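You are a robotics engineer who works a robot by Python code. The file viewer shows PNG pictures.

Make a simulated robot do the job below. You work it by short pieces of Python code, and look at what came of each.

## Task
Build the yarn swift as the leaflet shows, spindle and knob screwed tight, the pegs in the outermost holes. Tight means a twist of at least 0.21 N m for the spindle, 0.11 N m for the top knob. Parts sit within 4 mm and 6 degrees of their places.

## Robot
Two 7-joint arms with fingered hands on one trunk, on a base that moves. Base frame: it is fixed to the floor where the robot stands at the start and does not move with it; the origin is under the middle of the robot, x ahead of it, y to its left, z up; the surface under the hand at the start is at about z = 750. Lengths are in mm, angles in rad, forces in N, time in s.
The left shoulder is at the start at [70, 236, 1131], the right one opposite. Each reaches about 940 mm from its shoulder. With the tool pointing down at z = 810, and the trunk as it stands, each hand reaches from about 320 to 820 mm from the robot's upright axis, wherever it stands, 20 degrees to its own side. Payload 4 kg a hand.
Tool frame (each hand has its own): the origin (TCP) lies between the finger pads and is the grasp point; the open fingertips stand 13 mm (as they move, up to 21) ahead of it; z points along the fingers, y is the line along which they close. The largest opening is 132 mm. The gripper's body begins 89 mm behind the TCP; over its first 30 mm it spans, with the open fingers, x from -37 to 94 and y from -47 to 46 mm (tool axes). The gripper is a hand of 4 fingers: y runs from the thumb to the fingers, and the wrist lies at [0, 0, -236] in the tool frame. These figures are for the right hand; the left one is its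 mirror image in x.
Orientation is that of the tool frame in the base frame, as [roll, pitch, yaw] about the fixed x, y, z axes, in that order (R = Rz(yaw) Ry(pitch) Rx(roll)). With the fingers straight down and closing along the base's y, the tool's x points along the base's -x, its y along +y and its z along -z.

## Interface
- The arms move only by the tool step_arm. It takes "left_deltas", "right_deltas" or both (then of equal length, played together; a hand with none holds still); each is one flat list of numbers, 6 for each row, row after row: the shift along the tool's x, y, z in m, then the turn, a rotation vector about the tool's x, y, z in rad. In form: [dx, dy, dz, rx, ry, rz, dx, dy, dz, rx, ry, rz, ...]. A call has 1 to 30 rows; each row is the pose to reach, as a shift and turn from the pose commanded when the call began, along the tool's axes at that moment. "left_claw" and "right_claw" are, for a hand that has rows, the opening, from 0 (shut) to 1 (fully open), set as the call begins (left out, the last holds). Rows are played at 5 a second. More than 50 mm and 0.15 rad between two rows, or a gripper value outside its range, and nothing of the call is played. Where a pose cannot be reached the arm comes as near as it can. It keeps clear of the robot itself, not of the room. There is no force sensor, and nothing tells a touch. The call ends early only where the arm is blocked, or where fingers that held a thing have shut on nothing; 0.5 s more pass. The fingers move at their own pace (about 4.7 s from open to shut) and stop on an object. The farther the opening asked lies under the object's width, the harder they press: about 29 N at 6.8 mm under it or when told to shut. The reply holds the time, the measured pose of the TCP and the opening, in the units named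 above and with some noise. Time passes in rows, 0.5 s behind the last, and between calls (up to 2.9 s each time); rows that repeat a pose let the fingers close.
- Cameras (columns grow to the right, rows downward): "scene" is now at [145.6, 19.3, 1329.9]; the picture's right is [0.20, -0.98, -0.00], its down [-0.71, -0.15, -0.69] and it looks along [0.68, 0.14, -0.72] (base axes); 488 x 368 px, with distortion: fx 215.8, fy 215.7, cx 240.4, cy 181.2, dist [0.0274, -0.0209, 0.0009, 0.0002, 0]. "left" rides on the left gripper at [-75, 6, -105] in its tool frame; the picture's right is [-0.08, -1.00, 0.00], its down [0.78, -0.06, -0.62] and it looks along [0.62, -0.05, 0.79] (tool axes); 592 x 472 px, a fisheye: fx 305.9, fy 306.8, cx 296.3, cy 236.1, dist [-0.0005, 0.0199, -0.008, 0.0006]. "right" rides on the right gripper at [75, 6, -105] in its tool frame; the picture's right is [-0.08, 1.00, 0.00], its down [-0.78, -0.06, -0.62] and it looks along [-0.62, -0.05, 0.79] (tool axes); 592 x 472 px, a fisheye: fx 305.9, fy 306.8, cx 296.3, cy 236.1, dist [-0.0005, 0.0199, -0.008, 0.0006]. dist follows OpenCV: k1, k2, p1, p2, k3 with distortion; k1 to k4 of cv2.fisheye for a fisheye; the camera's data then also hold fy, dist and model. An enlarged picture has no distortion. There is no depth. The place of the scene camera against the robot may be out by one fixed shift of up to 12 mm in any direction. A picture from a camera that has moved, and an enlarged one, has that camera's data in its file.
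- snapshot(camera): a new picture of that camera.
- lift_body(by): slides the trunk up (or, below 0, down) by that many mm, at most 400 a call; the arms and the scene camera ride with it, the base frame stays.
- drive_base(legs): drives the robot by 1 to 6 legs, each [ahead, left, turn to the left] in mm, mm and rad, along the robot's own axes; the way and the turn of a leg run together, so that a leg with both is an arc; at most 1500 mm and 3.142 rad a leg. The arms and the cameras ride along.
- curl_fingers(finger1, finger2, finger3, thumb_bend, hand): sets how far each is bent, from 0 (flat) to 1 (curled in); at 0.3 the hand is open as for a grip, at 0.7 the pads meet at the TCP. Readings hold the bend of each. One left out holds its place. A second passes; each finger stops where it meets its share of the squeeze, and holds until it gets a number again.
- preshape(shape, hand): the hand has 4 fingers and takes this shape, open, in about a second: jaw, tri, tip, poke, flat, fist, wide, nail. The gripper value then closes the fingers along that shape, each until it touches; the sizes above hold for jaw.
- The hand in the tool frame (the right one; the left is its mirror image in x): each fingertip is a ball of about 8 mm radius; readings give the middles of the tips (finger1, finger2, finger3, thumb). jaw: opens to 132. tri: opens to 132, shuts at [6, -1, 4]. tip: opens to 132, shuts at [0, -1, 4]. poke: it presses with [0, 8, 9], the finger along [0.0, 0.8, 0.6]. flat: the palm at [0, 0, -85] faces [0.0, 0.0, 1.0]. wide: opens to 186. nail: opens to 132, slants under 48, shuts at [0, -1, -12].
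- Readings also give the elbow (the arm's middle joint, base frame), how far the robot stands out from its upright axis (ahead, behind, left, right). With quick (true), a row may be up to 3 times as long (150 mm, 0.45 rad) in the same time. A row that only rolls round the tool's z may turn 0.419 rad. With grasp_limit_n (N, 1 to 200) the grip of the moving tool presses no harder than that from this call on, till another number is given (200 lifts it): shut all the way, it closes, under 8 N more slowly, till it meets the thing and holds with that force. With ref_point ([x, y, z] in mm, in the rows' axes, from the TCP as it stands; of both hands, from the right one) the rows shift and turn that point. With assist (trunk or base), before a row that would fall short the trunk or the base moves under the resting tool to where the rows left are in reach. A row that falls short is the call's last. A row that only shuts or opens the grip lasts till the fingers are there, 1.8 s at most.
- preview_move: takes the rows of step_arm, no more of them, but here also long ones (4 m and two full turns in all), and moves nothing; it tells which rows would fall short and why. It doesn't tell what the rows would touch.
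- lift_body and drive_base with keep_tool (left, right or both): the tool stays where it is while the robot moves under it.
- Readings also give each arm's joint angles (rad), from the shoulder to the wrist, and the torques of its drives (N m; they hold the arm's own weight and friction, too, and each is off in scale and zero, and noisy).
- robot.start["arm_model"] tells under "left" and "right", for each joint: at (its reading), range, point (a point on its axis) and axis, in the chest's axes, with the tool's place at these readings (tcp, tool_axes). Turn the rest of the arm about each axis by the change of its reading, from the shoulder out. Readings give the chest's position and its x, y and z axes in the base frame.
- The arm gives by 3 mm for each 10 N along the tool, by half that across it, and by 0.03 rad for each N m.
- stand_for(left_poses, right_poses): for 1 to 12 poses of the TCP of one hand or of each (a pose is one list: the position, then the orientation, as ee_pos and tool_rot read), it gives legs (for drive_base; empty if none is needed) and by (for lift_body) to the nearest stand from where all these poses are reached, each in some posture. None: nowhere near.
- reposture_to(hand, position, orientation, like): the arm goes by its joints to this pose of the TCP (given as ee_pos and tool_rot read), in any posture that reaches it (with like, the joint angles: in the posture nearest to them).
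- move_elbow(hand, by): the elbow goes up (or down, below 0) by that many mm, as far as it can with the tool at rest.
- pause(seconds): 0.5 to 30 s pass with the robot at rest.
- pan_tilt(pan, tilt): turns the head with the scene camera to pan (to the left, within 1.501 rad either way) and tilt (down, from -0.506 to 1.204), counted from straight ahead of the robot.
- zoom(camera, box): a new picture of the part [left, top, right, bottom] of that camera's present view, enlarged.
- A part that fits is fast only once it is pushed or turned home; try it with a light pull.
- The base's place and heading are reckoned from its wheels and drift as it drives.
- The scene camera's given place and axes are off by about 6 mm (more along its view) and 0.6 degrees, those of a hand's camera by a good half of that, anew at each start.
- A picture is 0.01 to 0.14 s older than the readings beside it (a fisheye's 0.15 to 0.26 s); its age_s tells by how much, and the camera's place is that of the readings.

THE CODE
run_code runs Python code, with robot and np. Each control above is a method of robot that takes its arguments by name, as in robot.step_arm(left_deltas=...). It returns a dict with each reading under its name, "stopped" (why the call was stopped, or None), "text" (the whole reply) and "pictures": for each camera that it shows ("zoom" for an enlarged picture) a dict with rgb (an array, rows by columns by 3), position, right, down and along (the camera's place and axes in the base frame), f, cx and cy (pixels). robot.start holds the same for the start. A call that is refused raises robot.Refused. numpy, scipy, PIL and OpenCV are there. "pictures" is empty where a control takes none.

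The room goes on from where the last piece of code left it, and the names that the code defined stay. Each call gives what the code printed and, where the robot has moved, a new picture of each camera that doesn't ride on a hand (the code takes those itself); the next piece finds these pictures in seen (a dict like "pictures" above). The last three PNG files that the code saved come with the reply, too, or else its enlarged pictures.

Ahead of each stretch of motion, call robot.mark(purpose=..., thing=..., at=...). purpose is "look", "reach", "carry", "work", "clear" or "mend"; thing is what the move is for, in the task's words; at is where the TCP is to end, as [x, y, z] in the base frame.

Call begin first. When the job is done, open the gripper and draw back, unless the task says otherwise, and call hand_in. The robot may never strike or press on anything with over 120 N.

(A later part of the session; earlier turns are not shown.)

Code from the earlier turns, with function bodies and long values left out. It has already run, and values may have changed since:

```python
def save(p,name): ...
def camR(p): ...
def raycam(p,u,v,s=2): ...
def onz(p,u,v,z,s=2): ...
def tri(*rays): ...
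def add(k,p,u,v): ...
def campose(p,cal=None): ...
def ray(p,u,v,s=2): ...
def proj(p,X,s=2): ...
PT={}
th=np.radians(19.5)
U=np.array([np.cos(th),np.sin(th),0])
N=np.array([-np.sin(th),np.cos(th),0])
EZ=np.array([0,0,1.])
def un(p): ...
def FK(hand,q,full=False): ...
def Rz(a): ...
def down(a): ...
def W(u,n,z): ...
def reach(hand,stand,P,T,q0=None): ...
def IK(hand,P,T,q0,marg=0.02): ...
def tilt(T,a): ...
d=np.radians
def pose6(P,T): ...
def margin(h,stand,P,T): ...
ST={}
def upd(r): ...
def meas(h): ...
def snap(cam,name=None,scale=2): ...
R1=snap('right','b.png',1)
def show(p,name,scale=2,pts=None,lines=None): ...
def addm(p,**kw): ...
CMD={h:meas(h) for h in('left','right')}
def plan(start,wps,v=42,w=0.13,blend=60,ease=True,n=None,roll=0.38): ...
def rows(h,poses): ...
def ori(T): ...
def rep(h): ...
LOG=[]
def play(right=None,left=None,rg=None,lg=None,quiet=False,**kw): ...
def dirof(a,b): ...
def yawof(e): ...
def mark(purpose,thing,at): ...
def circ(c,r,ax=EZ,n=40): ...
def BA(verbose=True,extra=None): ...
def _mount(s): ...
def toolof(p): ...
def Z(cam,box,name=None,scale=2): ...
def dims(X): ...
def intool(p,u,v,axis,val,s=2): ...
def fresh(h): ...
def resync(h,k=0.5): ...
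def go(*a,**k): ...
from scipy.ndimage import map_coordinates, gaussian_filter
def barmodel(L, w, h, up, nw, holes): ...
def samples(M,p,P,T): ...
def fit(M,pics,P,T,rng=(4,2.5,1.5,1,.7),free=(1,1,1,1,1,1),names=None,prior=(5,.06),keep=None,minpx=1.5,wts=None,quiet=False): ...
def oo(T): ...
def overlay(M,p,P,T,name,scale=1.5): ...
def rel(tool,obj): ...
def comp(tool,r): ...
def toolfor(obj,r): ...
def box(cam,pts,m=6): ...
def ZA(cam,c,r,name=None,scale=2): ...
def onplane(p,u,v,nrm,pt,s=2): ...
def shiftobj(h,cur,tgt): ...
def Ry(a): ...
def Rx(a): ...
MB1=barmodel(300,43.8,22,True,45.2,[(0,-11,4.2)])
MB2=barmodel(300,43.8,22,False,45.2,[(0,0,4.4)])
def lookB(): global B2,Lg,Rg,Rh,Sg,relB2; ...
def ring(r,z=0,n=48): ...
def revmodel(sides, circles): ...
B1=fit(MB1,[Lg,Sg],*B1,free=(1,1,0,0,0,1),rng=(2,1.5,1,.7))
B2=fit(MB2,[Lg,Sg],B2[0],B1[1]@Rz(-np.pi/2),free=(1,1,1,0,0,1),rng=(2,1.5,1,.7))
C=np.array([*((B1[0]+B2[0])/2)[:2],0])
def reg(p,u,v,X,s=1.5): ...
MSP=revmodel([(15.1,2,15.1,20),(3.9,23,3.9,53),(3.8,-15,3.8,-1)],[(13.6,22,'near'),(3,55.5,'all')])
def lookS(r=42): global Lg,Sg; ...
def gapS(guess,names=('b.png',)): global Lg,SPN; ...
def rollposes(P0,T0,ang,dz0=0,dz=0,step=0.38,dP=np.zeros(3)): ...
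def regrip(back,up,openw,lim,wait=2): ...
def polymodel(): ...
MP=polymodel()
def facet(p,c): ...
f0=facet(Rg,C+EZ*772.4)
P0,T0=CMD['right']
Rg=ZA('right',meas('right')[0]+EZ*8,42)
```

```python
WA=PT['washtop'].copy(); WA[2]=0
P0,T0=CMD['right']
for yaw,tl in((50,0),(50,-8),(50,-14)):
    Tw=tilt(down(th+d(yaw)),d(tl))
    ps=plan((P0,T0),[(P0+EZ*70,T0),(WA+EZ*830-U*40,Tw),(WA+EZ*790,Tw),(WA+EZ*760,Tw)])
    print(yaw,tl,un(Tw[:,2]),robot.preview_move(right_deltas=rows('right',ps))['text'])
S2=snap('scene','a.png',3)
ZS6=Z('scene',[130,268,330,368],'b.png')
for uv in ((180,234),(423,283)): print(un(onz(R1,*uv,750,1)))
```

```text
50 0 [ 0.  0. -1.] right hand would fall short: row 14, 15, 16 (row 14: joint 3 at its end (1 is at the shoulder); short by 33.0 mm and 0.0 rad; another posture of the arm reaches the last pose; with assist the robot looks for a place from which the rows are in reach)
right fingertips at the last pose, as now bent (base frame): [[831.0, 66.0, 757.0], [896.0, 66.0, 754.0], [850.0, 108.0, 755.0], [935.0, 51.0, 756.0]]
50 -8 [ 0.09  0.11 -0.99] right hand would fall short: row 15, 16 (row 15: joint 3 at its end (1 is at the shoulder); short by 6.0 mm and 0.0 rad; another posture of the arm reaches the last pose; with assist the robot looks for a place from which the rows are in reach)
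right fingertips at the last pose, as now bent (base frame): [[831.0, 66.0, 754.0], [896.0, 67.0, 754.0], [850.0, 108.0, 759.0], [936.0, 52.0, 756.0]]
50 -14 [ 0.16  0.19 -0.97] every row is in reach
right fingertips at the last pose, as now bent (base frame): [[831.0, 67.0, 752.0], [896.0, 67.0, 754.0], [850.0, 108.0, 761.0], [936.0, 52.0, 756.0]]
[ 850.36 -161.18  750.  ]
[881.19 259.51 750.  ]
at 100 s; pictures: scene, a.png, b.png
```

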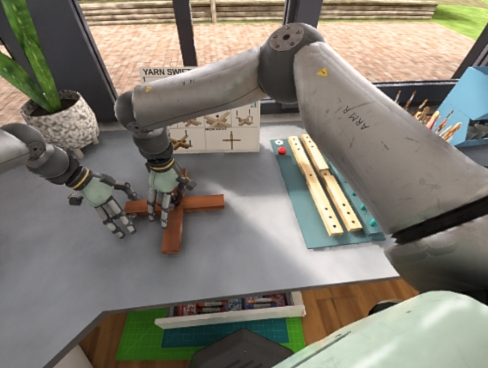

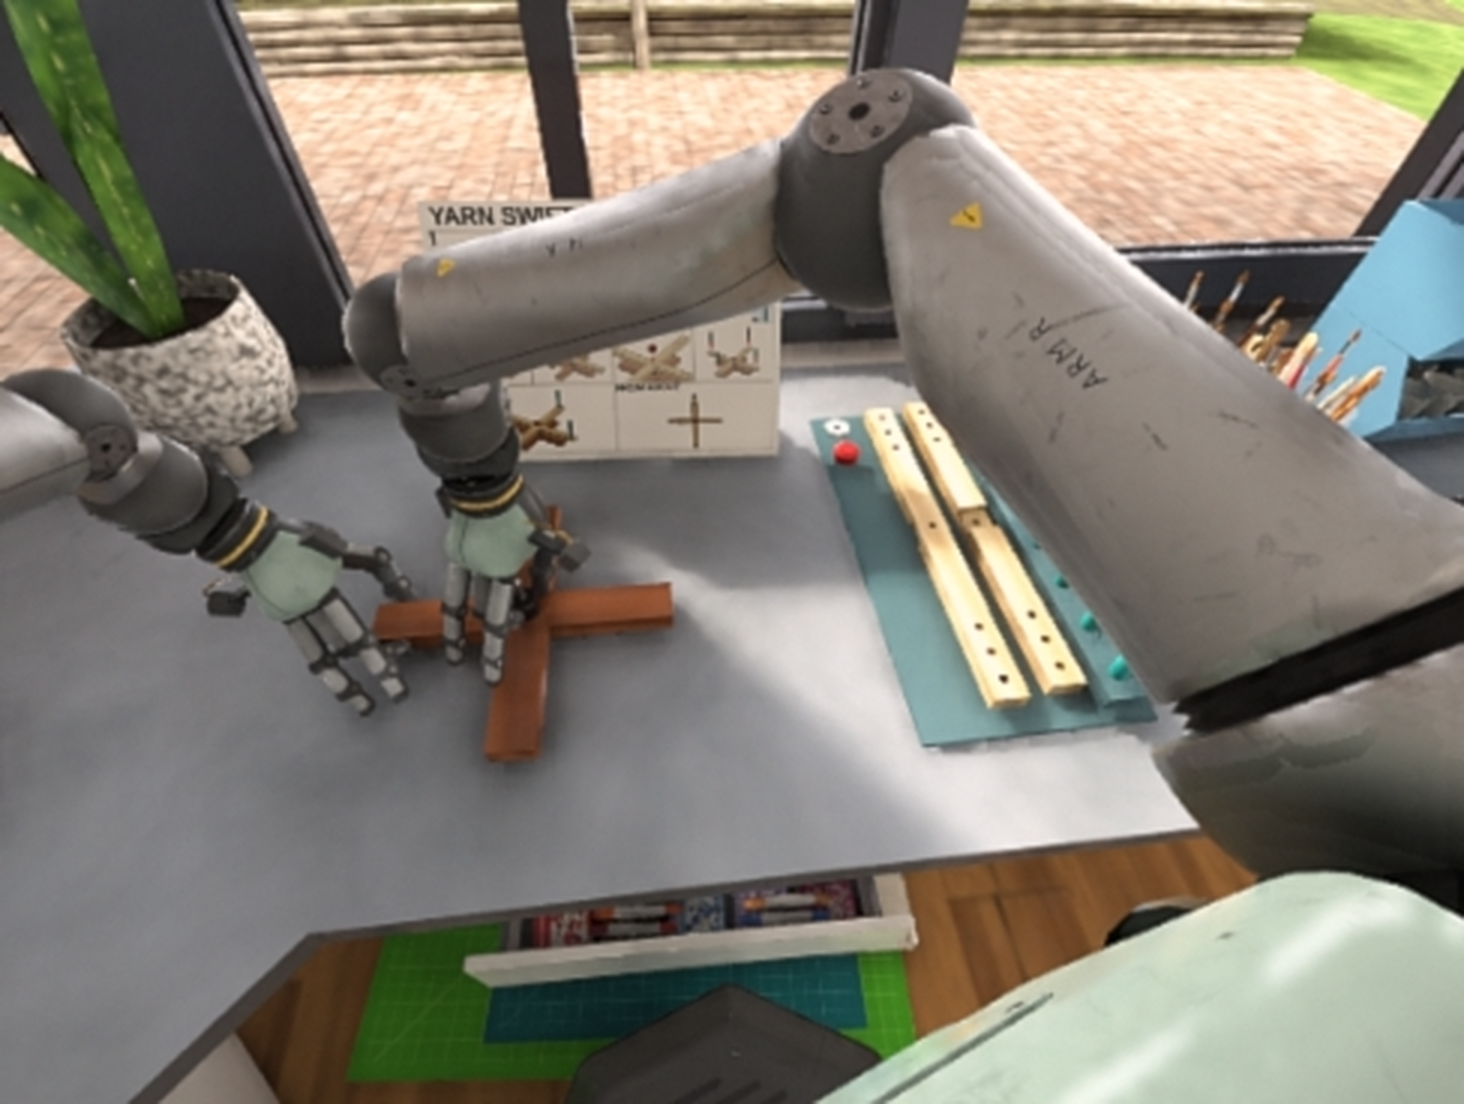

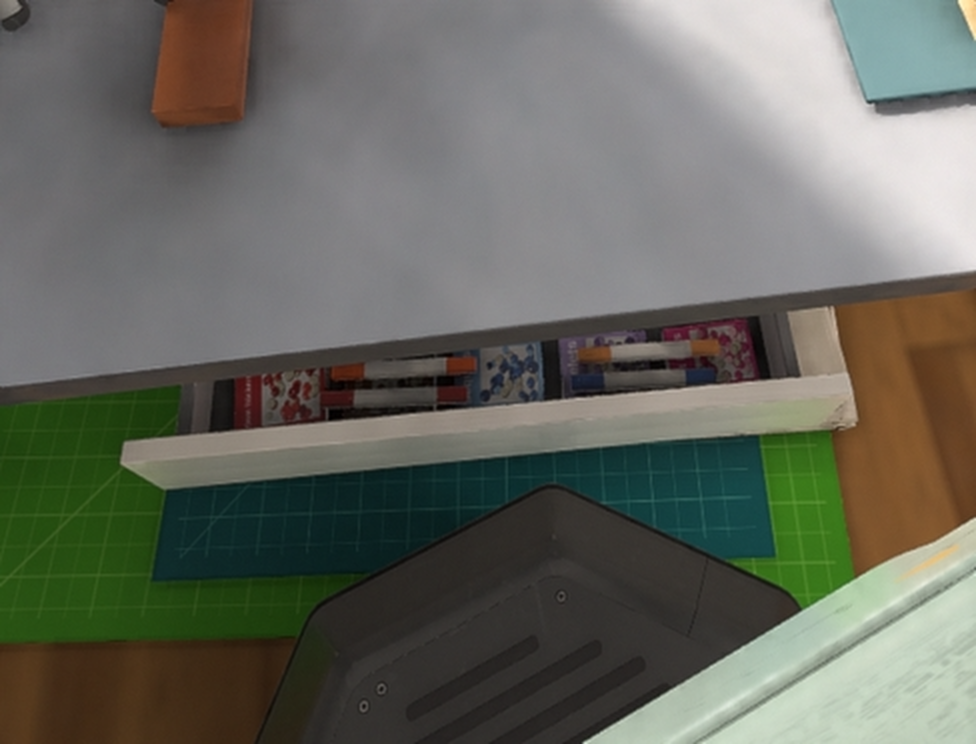

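```python
P0,T0=CMD['right']; Tw=tilt(down(th+d(52)),d(-13))
mark('clear','spindle',P0+W(0,-25,80))
r=play(right=[(P0,T0@Rz(d(-3))),(P0+EZ*1,T0@Rz(d(-4)))]+plan((P0+EZ*1,T0@Rz(d(-4))),[(P0+EZ*60,T0),(P0+W(5,-25,80),T0)],v=30,blend=15),rg=70)
mark('reach','washer',WA+EZ*762)
upd(robot.preshape(shape='nail',hand='right'))
r=go(right=[(WA+W(-70,10,860),Tw),(WA+EZ*830,Tw),(WA+EZ*800,Tw)],rg=42,n=16)
R3=snap('right','a.png'); Sg=ZA('scene',WA+EZ*780,110,'b.png'); Lg=ZA('left',WA+EZ*780,110,'c.png',1)
```

```text
right t 101.9 un [621.77 120.46 867.2 ] ori [56.34  0.19  0.01] err [-1.22  0.31 -1.95] mrad [ 0.22 -3.27  5.87] gap 69.5
   q [1.944, 0.162, -2.016, 1.435, -1.234, 0.415, 0.555] tq [17.29, 1.62, 4.31, -4.22, -0.12, 0.24, 0.02] tips [[22.6, 101.5, -11.8], [0.7, 41.8, 5.4], [-23.7, 96.1, -6.0], [0.2, -43.9, 3.8]]
right t 107.3 un [ 883.55 -250.82  801.8 ] ori [51.99  8.01 10.32] err [0.29 0.58 1.8 ] mrad [ 2.02 -0.84 -0.18] gap 40.8
   q [1.642, 0.49, -2.354, 0.436, -0.991, 0.815, -0.412] tq [20.03, -0.72, 0.76, -6.46, 0.12, 0.08, 0.06] tips [[23.0, 100.8, -12.4], [0.1, 29.7, -10.6], [-23.2, 101.8, -11.9], [0.1, -31.0, -12.5]]
at 107 s; pictures: scene, a.png, b.png, c.png
```

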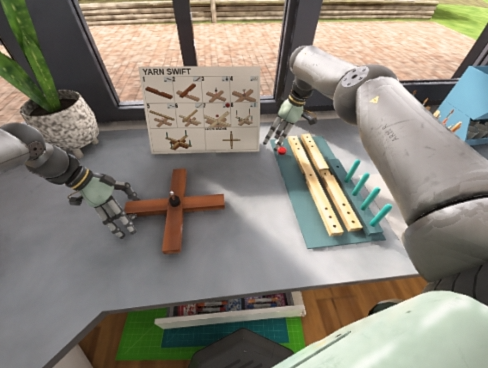

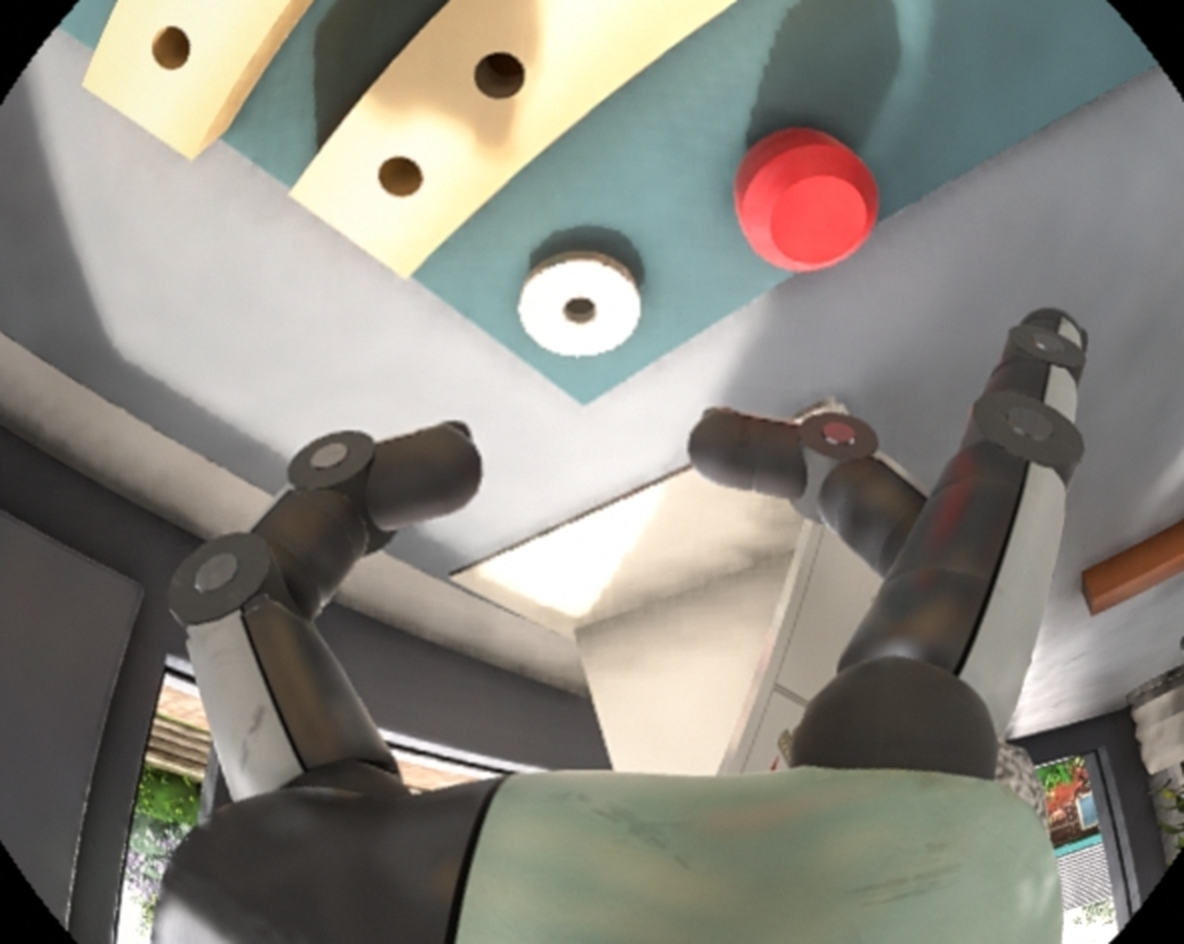

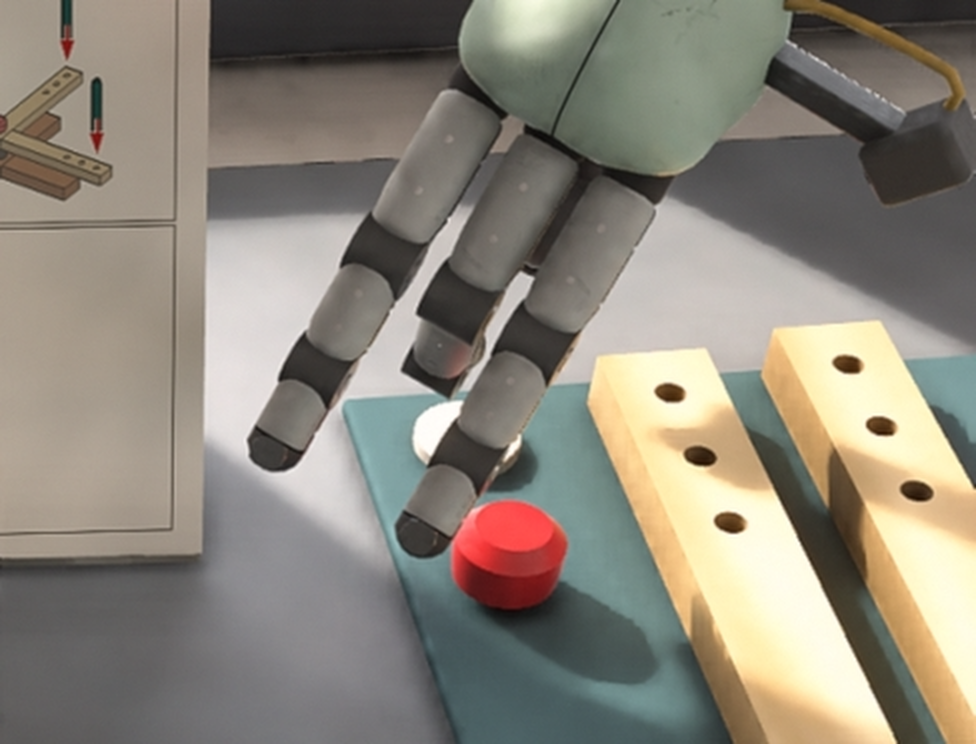

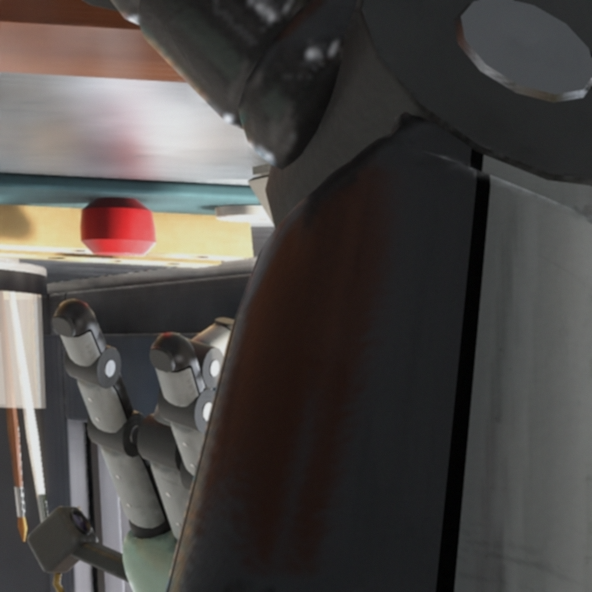

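```python
Rg=Z('right',[215,110,385,260])
MW=revmodel([],[(16,0,'all'),(4.4,0,'all'),(16,-5,'near')])
w0=onz(R3,580,309,761)
WP=fit(MW,[Rg],w0,Rz(th),free=(1,1,1,0,0,0),rng=(1.5,1,.7),names=['a.png'])
R3['tool']=toolof(R3); print('tool',un(R3['tool'][0]),'w0',un(w0))
for nm,uv,z in(('matcorner',(583,405),756),('matfar',(415,277),756),('A2f1',(401,176),774),('A2f2',(499,74),774),('A1f1',(171,47),774),('knob',(817,219),779.5)): print(nm,un(onz(R3,*uv,z)))
print([un(PT[k]) for k in('A2f1','A2f2','A1f1')])
MA2=barmodel(440,34,18,False,35,[(0,0,4.4)]+[(s*x,0,4.9) for s in(1,-1) for x in(140,170,200)])
MA1=barmodel(440,34,18,True,35,[(0,-9,4.4)]+[(s*x,0,4.9) for s in(1,-1) for x in(140,170,200)])
Rk=Z('right',[130,5,370,150])
A2=(np.array([*PT['A2c'][:2],774]),Rz(yawof(PT['A2f1']-PT['A2n1']))); A1=(np.array([*PT['A1c'][:2],774]),Rz(yawof(PT['A1f1']-PT['A1n1'])))
a=fit(MA2,[Rk],*A2,free=(1,1,1,0,0,0),names=['b.png']); print(un(a[0]-A2[0]))
```

```text
right 108 med res mm 0.13
fit [ 884.85 -250.09  758.54] yaw,up.u,up.n [0. 0. 0.]
tool [ 882.76 -249.98  801.61] w0 [ 883.04 -252.11  761.  ]
matcorner [ 910.29 -221.69  756.  ]
matfar [ 909.24 -288.24  756.  ]
A2f1 [ 878.82 -310.72  774.  ]
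A2f2 [ 848.96 -310.67  774.  ]
A1f1 [ 885.71 -368.6   774.  ]
knob [ 819.96 -246.89  779.5 ]
[array([ 878.2 , -310.92,  773.96]), array([ 848.15, -310.59,  773.96]), array([ 885.18, -368.82,  773.98])]
   right 154 med res mm 0.06
fit [ 679.27 -308.14  773.81] yaw,up.u,up.n [-0.71  0.    0.  ]
[ 0.94  0.38 -0.19]
at 107 s; pictures: a.png, b.png
```

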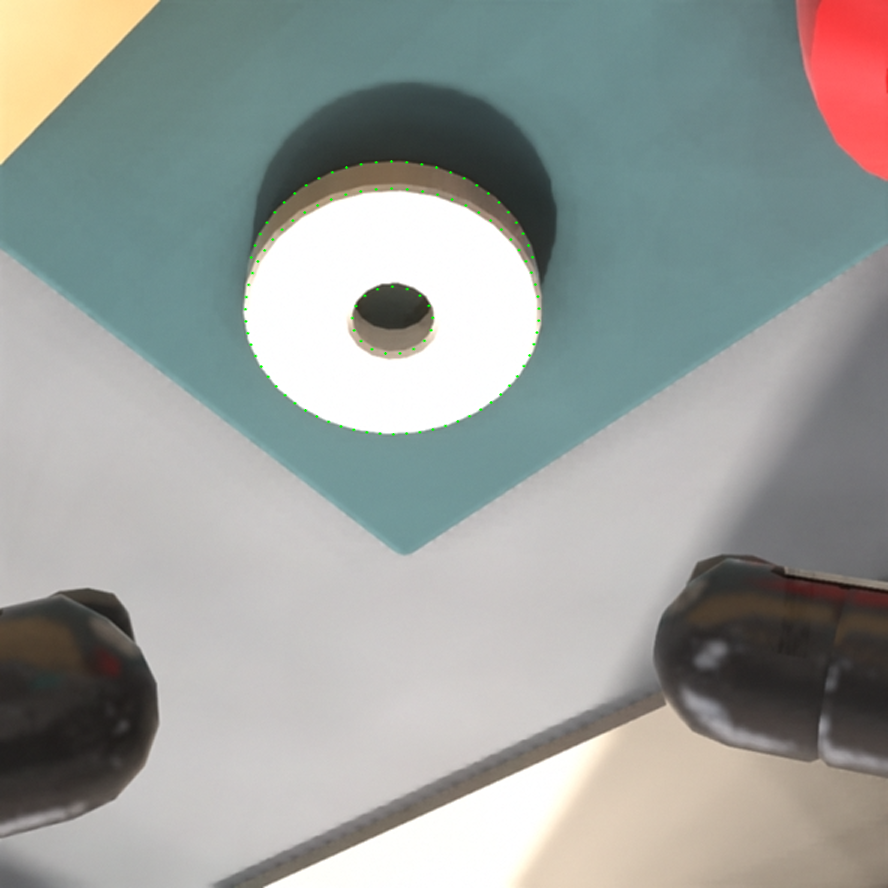

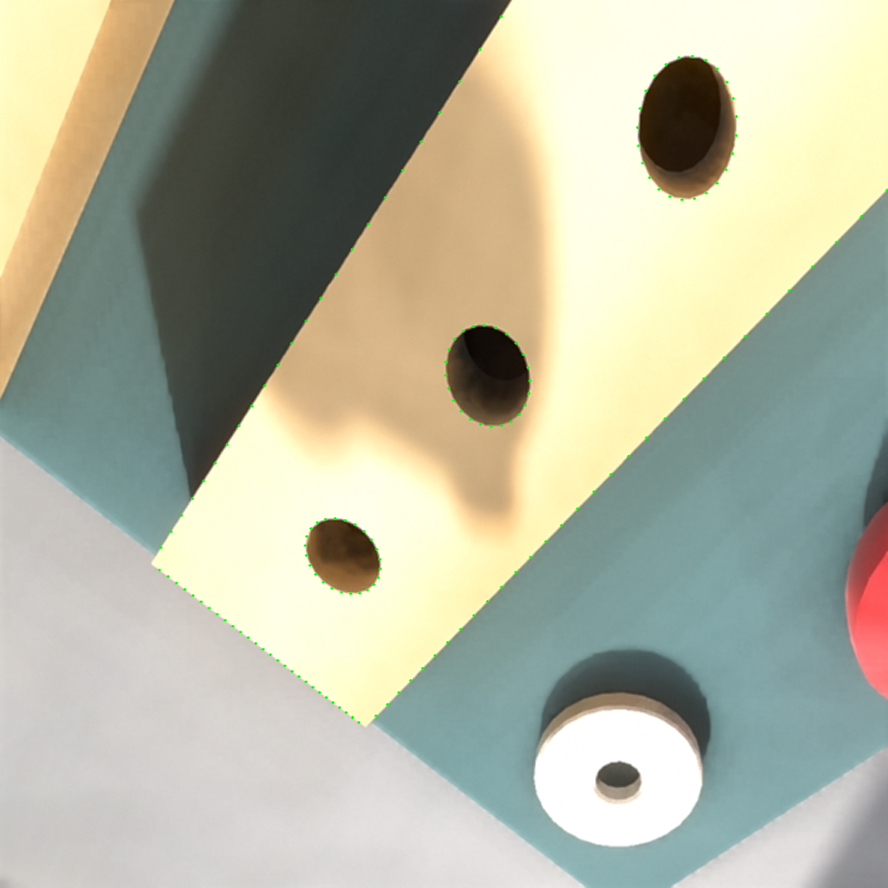

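```python
MW=revmodel([],[(15.7,0,'all'),(4.6,0,'all'),(15.7,-5,'near')])
WP=fit(MW,[Rg],w0,Rz(th),free=(1,1,0,0,0,0),rng=(1.5,1,.7))
P0,T0=CMD['right']; Pt=WP[0]-T0@np.array([0,-0.7,-4]); Pt[2]=755.5
P1=P0+Pt-Rg['tool'][0]
r=go(right=[(P1+EZ*15,T0),(P1,T0)],v=12)
Rg=Z('right',[215,150,385,280])
WP=fit(MW,[Rg],WP[0]+Rg['tool'][0]-Pt,Rz(th),free=(1,1,1,0,0,0),rng=(3,1.5,1,.7),names=['a.png']); print(rel(Rg['tool'],WP)[0],un(Rg['tool'][0]))
Sg=ZA('scene',WA+W(-25,25,770),70,'b.png',1.5); Lg=ZA('left',WA+W(-30,0,770),60,'c.png',1.5)
```

```text
right 107 med res mm 0.13
fit [ 883.67 -251.38  761.  ] yaw,up.u,up.n [0. 0. 0.]
right t 108.9 un [ 882.89 -250.91  754.5 ] ori [51.87  8.03 10.31] err [-1.29  0.76  0.61] mrad [ 2.01 -0.84 -2.18] gap 41.0
   q [1.536, 0.464, -2.379, 0.367, -0.874, 0.845, -0.349] tq [18.68, 0.22, 0.29, -6.44, 0.02, 0.08, 0.02] tips [[23.0, 100.8, -12.4], [0.4, 28.7, -11.4], [-23.2, 101.8, -11.9], [0.1, -31.0, -12.5]]
   right 107 med res mm 0.09
fit [ 882.29 -251.05  760.98] yaw,up.u,up.n [0. 0. 0.]
[-1.27  0.31 -6.32] [ 882.66 -251.1   754.54]
at 109 s; pictures: scene, a.png, b.png, c.png
```

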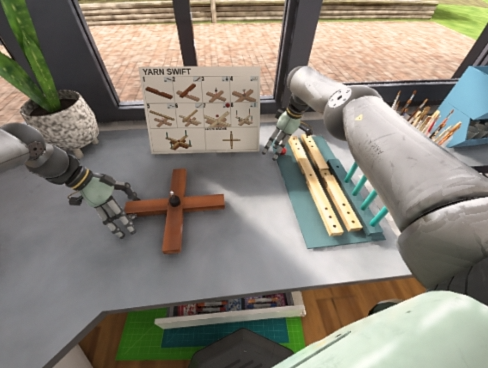

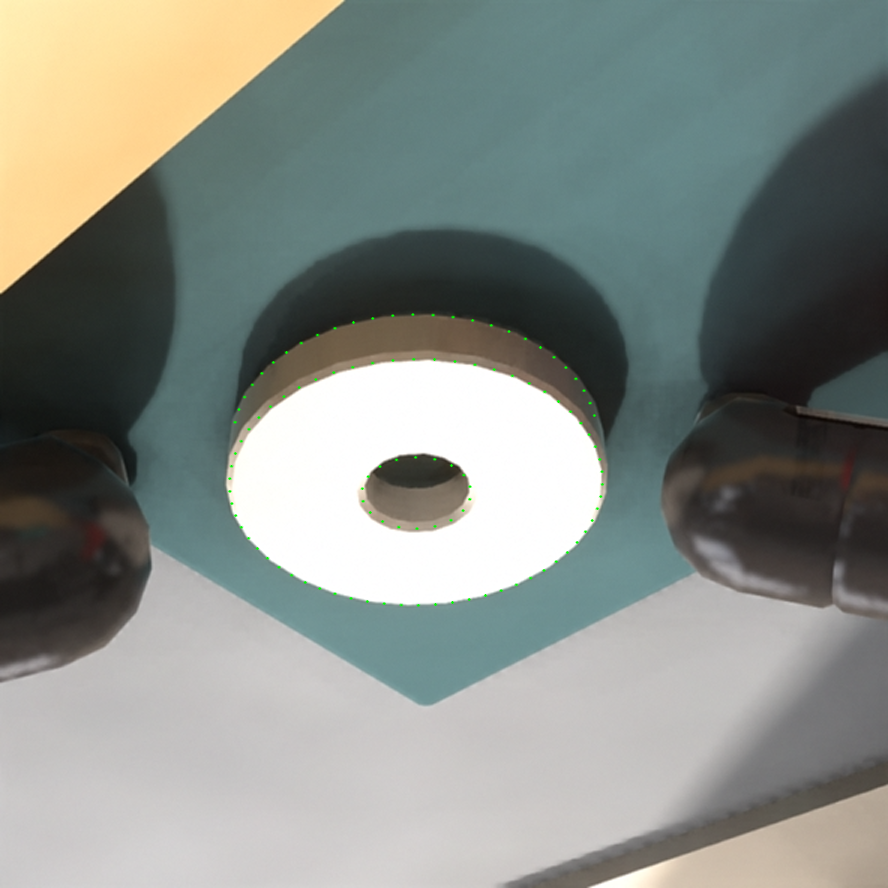

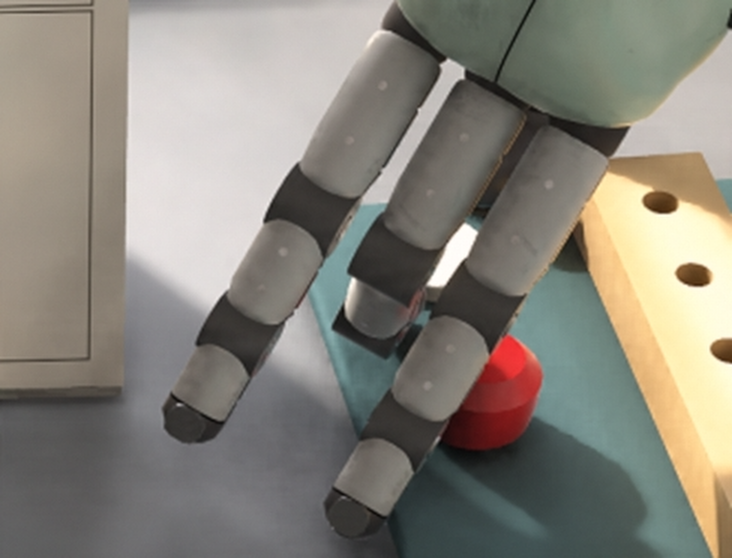

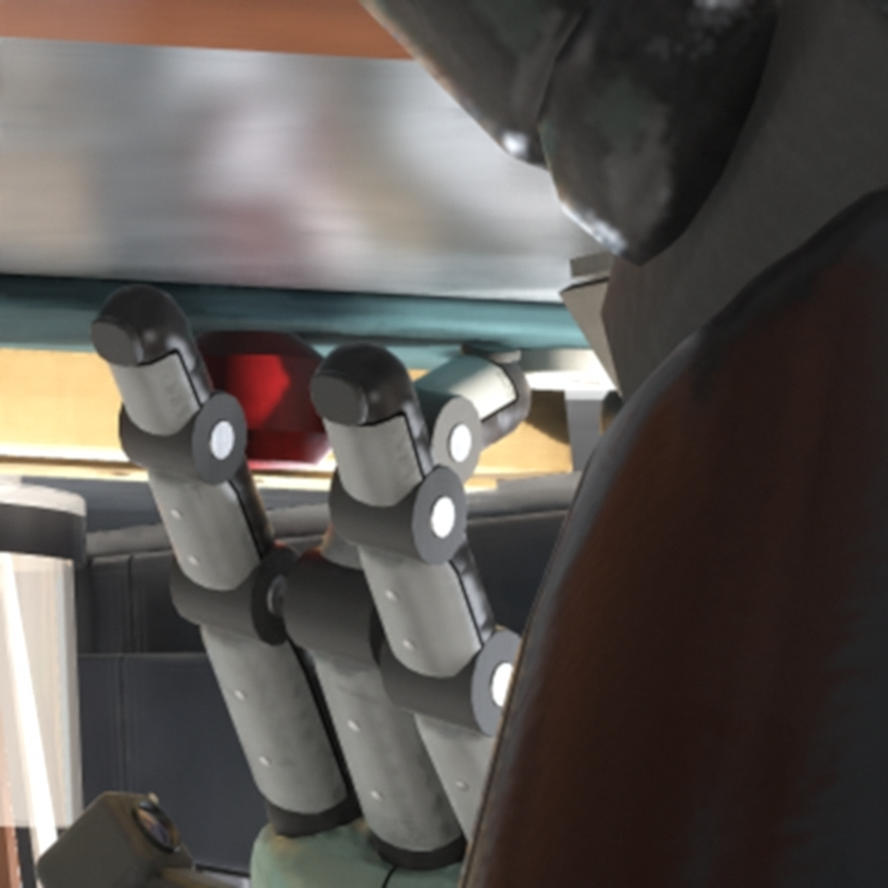

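```python
P0,T0=CMD['right']
r=play(right=[(P0,T0)],rg=0,grasp_limit_n=5)
Rg=Z('right',[215,150,385,280])
WP=fit(MW,[Rg],*WP,free=(1,1,1,1,1,0),rng=(3,1.5,1,.7),names=['a.png'],prior=(5,.3)); print(rel(Rg['tool'],WP)[0],un(Rg['tool'][0]))
```

```text
right t 110.6 un [ 882.29 -250.8   756.  ] ori [51.82  7.72 10.34] err [-1.89  0.86  2.11] mrad [ 2.66  4.84 -3.06] gap 23.3
   q [1.536, 0.463, -2.382, 0.367, -0.874, 0.852, -0.347] tq [19.1, 0.24, -0.15, -7.3, 0.25, -0.19, -0.03] tips [[22.9, 96.8, -7.4], [-0.7, 17.7, -11.0], [-23.2, 92.7, -3.8], [0.4, -23.7, -12.3]]
   right 101 med res mm 0.07
fit [ 883.01 -254.04  761.08] yaw,up.u,up.n [-0.02  0.71  0.65]
[-0.85 -2.84 -7.67] [ 881.29 -251.57  753.43]
at 111 s; pictures: scene, a.png
```

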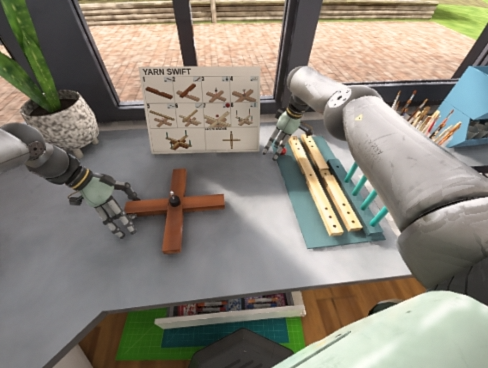

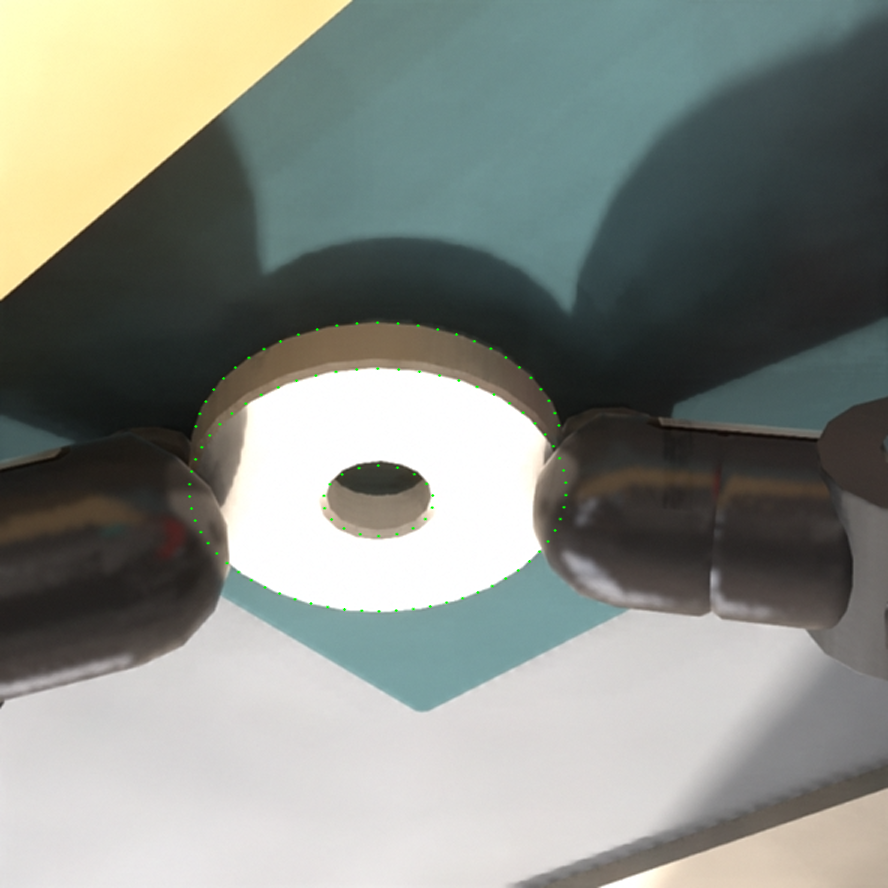

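```python
relW=rel(Rg['tool'],WP)
P0,T0=CMD['right']
mark('carry','washer',C+EZ*800)
r=play(right=[(P0+EZ*z,T0) for z in(4,11,19,27,35,42)])
Rg=Z('right',[215,150,385,280])
WP=fit(MW,[Rg],*comp(Rg['tool'],relW),free=(1,1,1,1,1,0),rng=(3,2,1.5,1,.7),names=['a.png'],prior=(5,.3)); print(rel(Rg['tool'],WP)[0],un(Rg['tool'][0]))
Sg=ZA('scene',C+EZ*785,150); Lg=ZA('left',C+EZ*797,42)
B1=fit(MB1,[Lg,Sg],*B1,free=(1,1,0,0,0,1),rng=(4,2,1.5,1,.7),keep=lambda j,X,uv:(X[:,2]>-1)); B2=fit(MB2,[Lg,Sg],B2[0],B1[1]@Rz(-np.pi/2),free=(1,1,0,0,0,1),rng=(4,2,1.5,1,.7),names=[None,'b.png'],keep=lambda j,X,uv:(X[:,2]>-1))
SPN=fit(MSP,[Lg,Sg],B2[0],Rz(th),free=(1,1,1,0,0,0),rng=(2,1.2,1,.7),keep=lambda j,X,uv:X[:,2]>0)
```

```text
right t 112.3 un [ 882.96 -250.4   795.7 ] ori [51.93  8.02 10.32] err [-1.22  1.26 -0.19] mrad [ 2.02 -0.84 -1.18] gap 21.0
   q [1.628, 0.487, -2.36, 0.429, -0.974, 0.822, -0.401] tq [19.81, -1.47, -0.38, -7.09, 0.27, 0.32, 0.11] tips [[23.1, 91.4, -2.8], [-0.2, 17.0, -9.8], [-22.6, 89.9, -2.8], [0.3, -22.7, -11.9]]
   right 101 med res mm 0.07
fit [ 885.02 -251.91  800.39] yaw,up.u,up.n [0.06 0.32 1.32]
[-0.42 -2.52 -5.65] [ 883.55 -249.67  794.8 ]
   left 100 med res mm 0.17
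   scene 304 med res mm 0.21
fit [618.32 147.56 772.43] yaw,up.u,up.n [88.51  0.    0.  ]
   left 53 med res mm 0.07
   scene 249 med res mm 0.22
fit [617.91 147.31 772.29] yaw,up.u,up.n [-1.67  0.    0.  ]
   left 130 med res mm 0.11
   scene 121 med res mm 0.22
fit [618.14 147.3  772.18] yaw,up.u,up.n [0. 0. 0.]
at 112 s; pictures: scene, a.png, b.png
```

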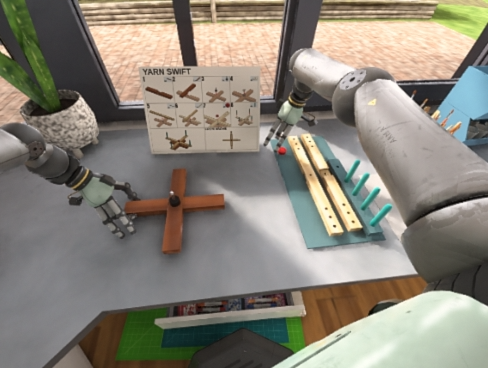

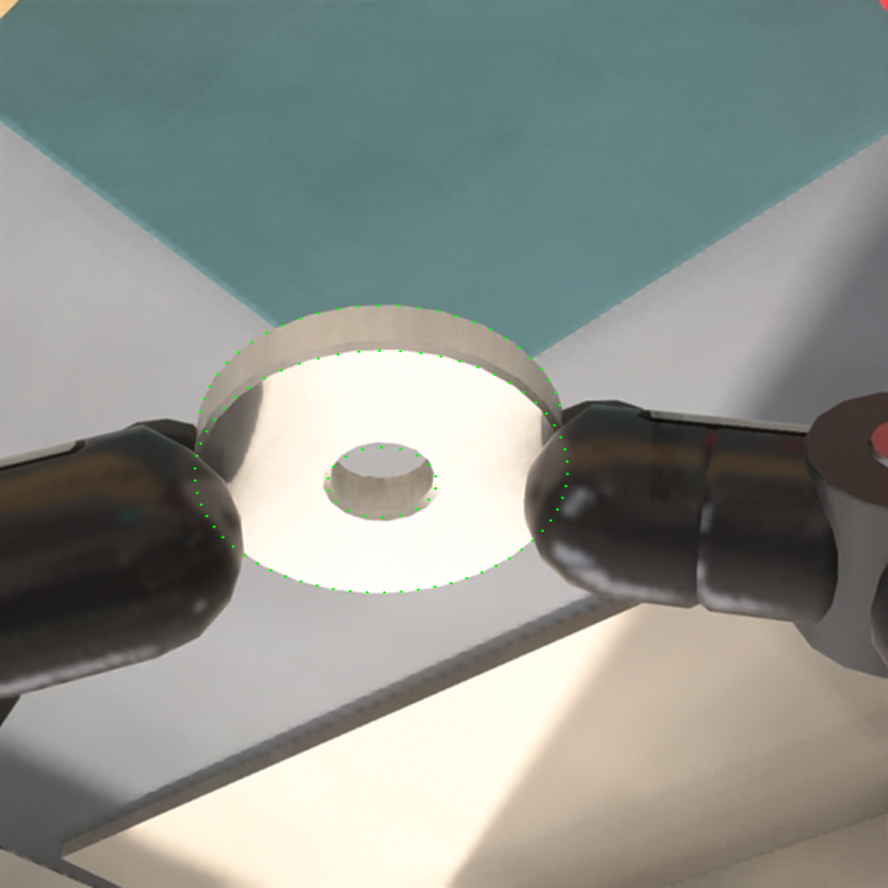

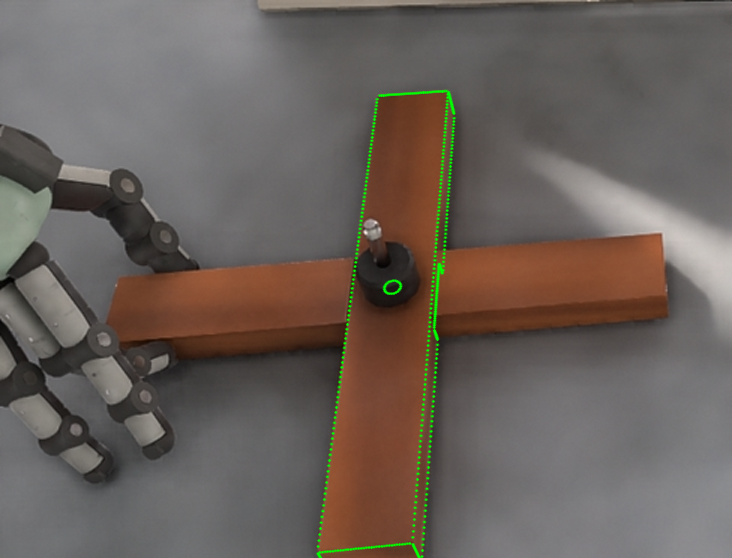

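```python
relW=rel(Rg['tool'],WP); C=np.array([*SPN[0][:2],0]); TOPZ=827.6
Pt,Tt=toolfor((C+EZ*840,Rz(th+d(23))),relW); print(un(Pt),ori(Tt))
resync('right',.4)
r=go(right=[(W(770,-235,850),None),(Pt+W(0,-1.5,20),Tt),(Pt+W(0,-1.5,0),Tt)],blend=80)
MPIN=revmodel([(15.1,2,15.1,20),(3.9,23,3.9,53)],[(13.6,22,'near'),(3,55.4,'all'),(4,46,'near')])
def regpin(p,free=(1,1,1,0,0,0),keep=None,name=None,rng=(2.5,1.5,1,.7)):
    b=fit(MPIN,[p],C+EZ*772.2,Rz(th),free=free,rng=rng,quiet=True,prior=(.3,.1),keep=keep,names=[name]); e=C+EZ*772.2-b[0]
    p['position']=np.array(p['position'])+e
    if 'tool' in p: p['tool']=(p['tool'][0]+e,p['tool'][1])
    print(p['cam'],'shift',un(e))
Rg=ZA('right',C+EZ*820,45,'a.png',1.5); Lg=ZA('left',C+EZ*815,42,'b.png',1.5); Sg=ZA('scene',C+EZ*815,50,'c.png',1.5)
```

```text
[615.9  148.92 834.45] [74.93  3.08 13.91]
right t 116.2 un [618.28 147.15 833.5 ] ori [74.84  2.93 14.15] err [ 2.38 -0.27 -0.95] mrad [ 4.3   3.11 -1.74] gap 21.0
   q [1.71, 0.356, -1.763, 1.581, -1.169, 0.096, 0.222] tq [18.19, -0.29, 5.52, -1.79, 0.24, -0.05, 0.1] tips [[23.3, 89.6, -3.8], [0.1, 16.3, -10.8], [-22.9, 90.7, -3.5], [0.3, -22.7, -11.9]]
at 116 s; pictures: scene, a.png, b.png, c.png
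```

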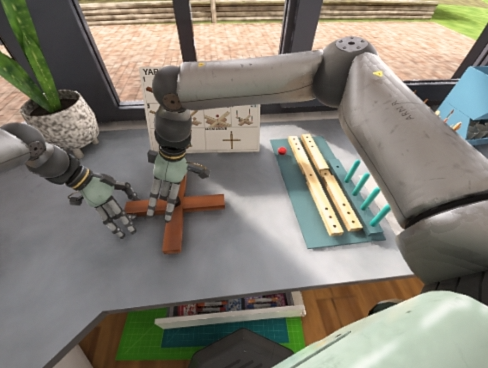

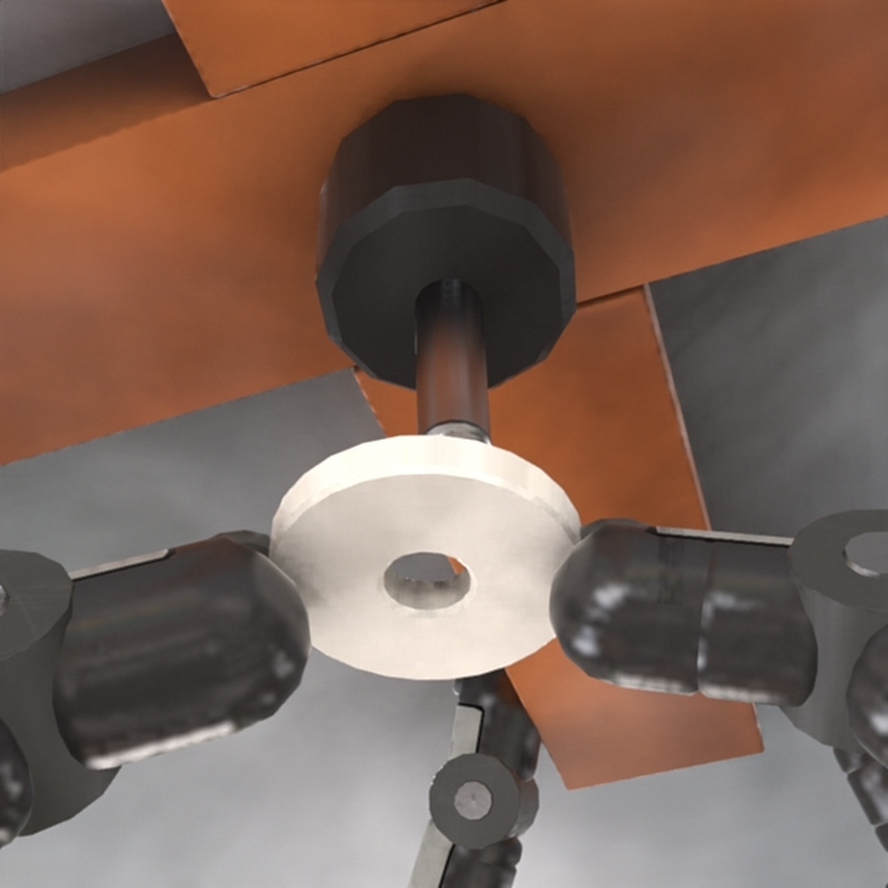

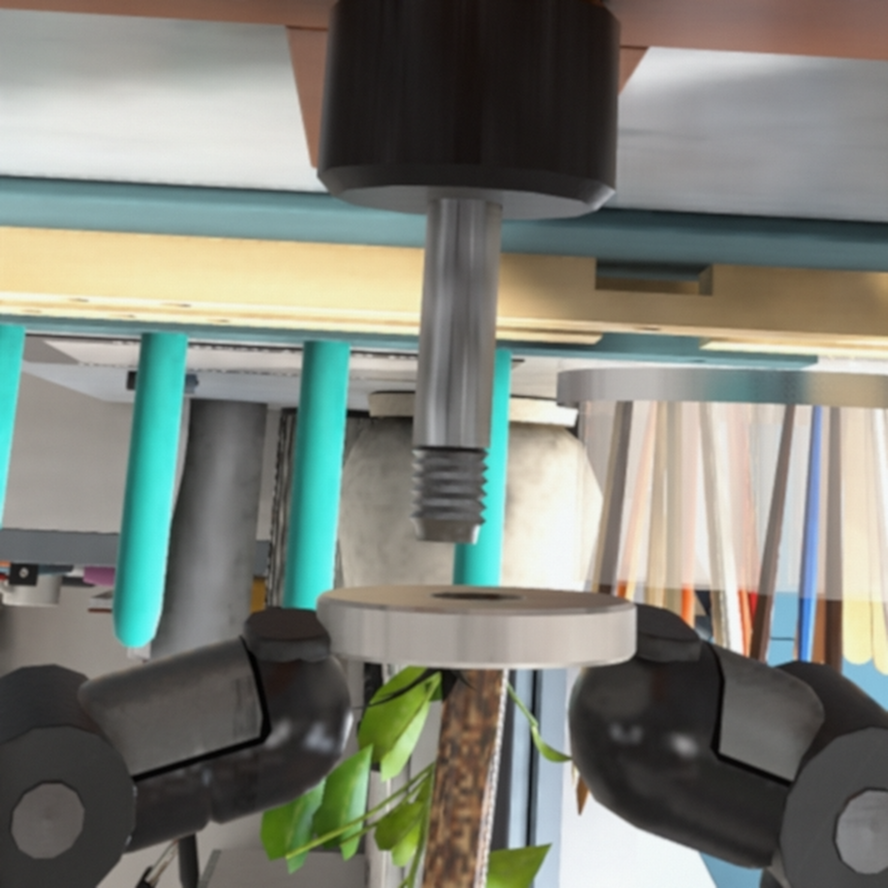

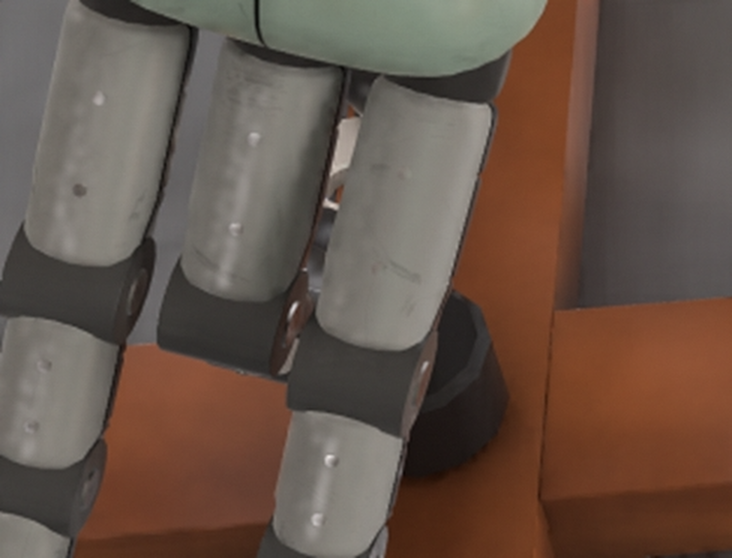

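```python
MPIN=revmodel([(15.2,2,15.2,20),(3.9,23,3.9,53)],[(13.7,22,'all'),(3,55.2,'all'),(4,46,'near')])
regpin(Rg,keep=lambda j,X,uv:X[:,2]<46.5,name='a.png'); regpin(Lg,free=(1,0,1,0,0,0),name='b.png')
MW=revmodel([(15.8,-4.3,15.8,-.5)],[(15.5,0,'all'),(4.6,0,'all'),(15.7,-5,'near')])
WP=fit(MW,[Rg,Lg],*comp(Rg['tool'],relW),free=(1,1,1,1,1,0),rng=(2,1.5,1,.7),prior=(5,.3),names=[None,'c.png'],keep=lambda j,X,uv:(np.hypot(X[:,0],X[:,1])>10)|(j==0)); print(un(WP[0]-C),rel(Rg['tool'],WP)[0])
a=onplane(Lg,478,596,N,C,1.5); b=onplane(Lg,447,541,N,C,1.5); print(un(a-C),un(b-C)); print(un(onz(Rg,427,581,a[2]+5,1.5)-C))
```

```text
right shift [ 1.42  1.3  -0.24]
left shift [ 0.12 -0.04 -0.18]
   right 95 med res mm 0.14
   left 66 med res mm 0.29
fit [621.24 145.78 837.9 ] yaw,up.u,up.n [22.96  1.44 -0.2 ]
[  3.1   -1.52 837.9 ] [ 0.8  -2.7  -7.58]
[  3.63   0.   832.32] [  0.21  -0.   827.39]
[  2.95  -1.74 837.32]
at 116 s; pictures: a.png, b.png, c.png
```

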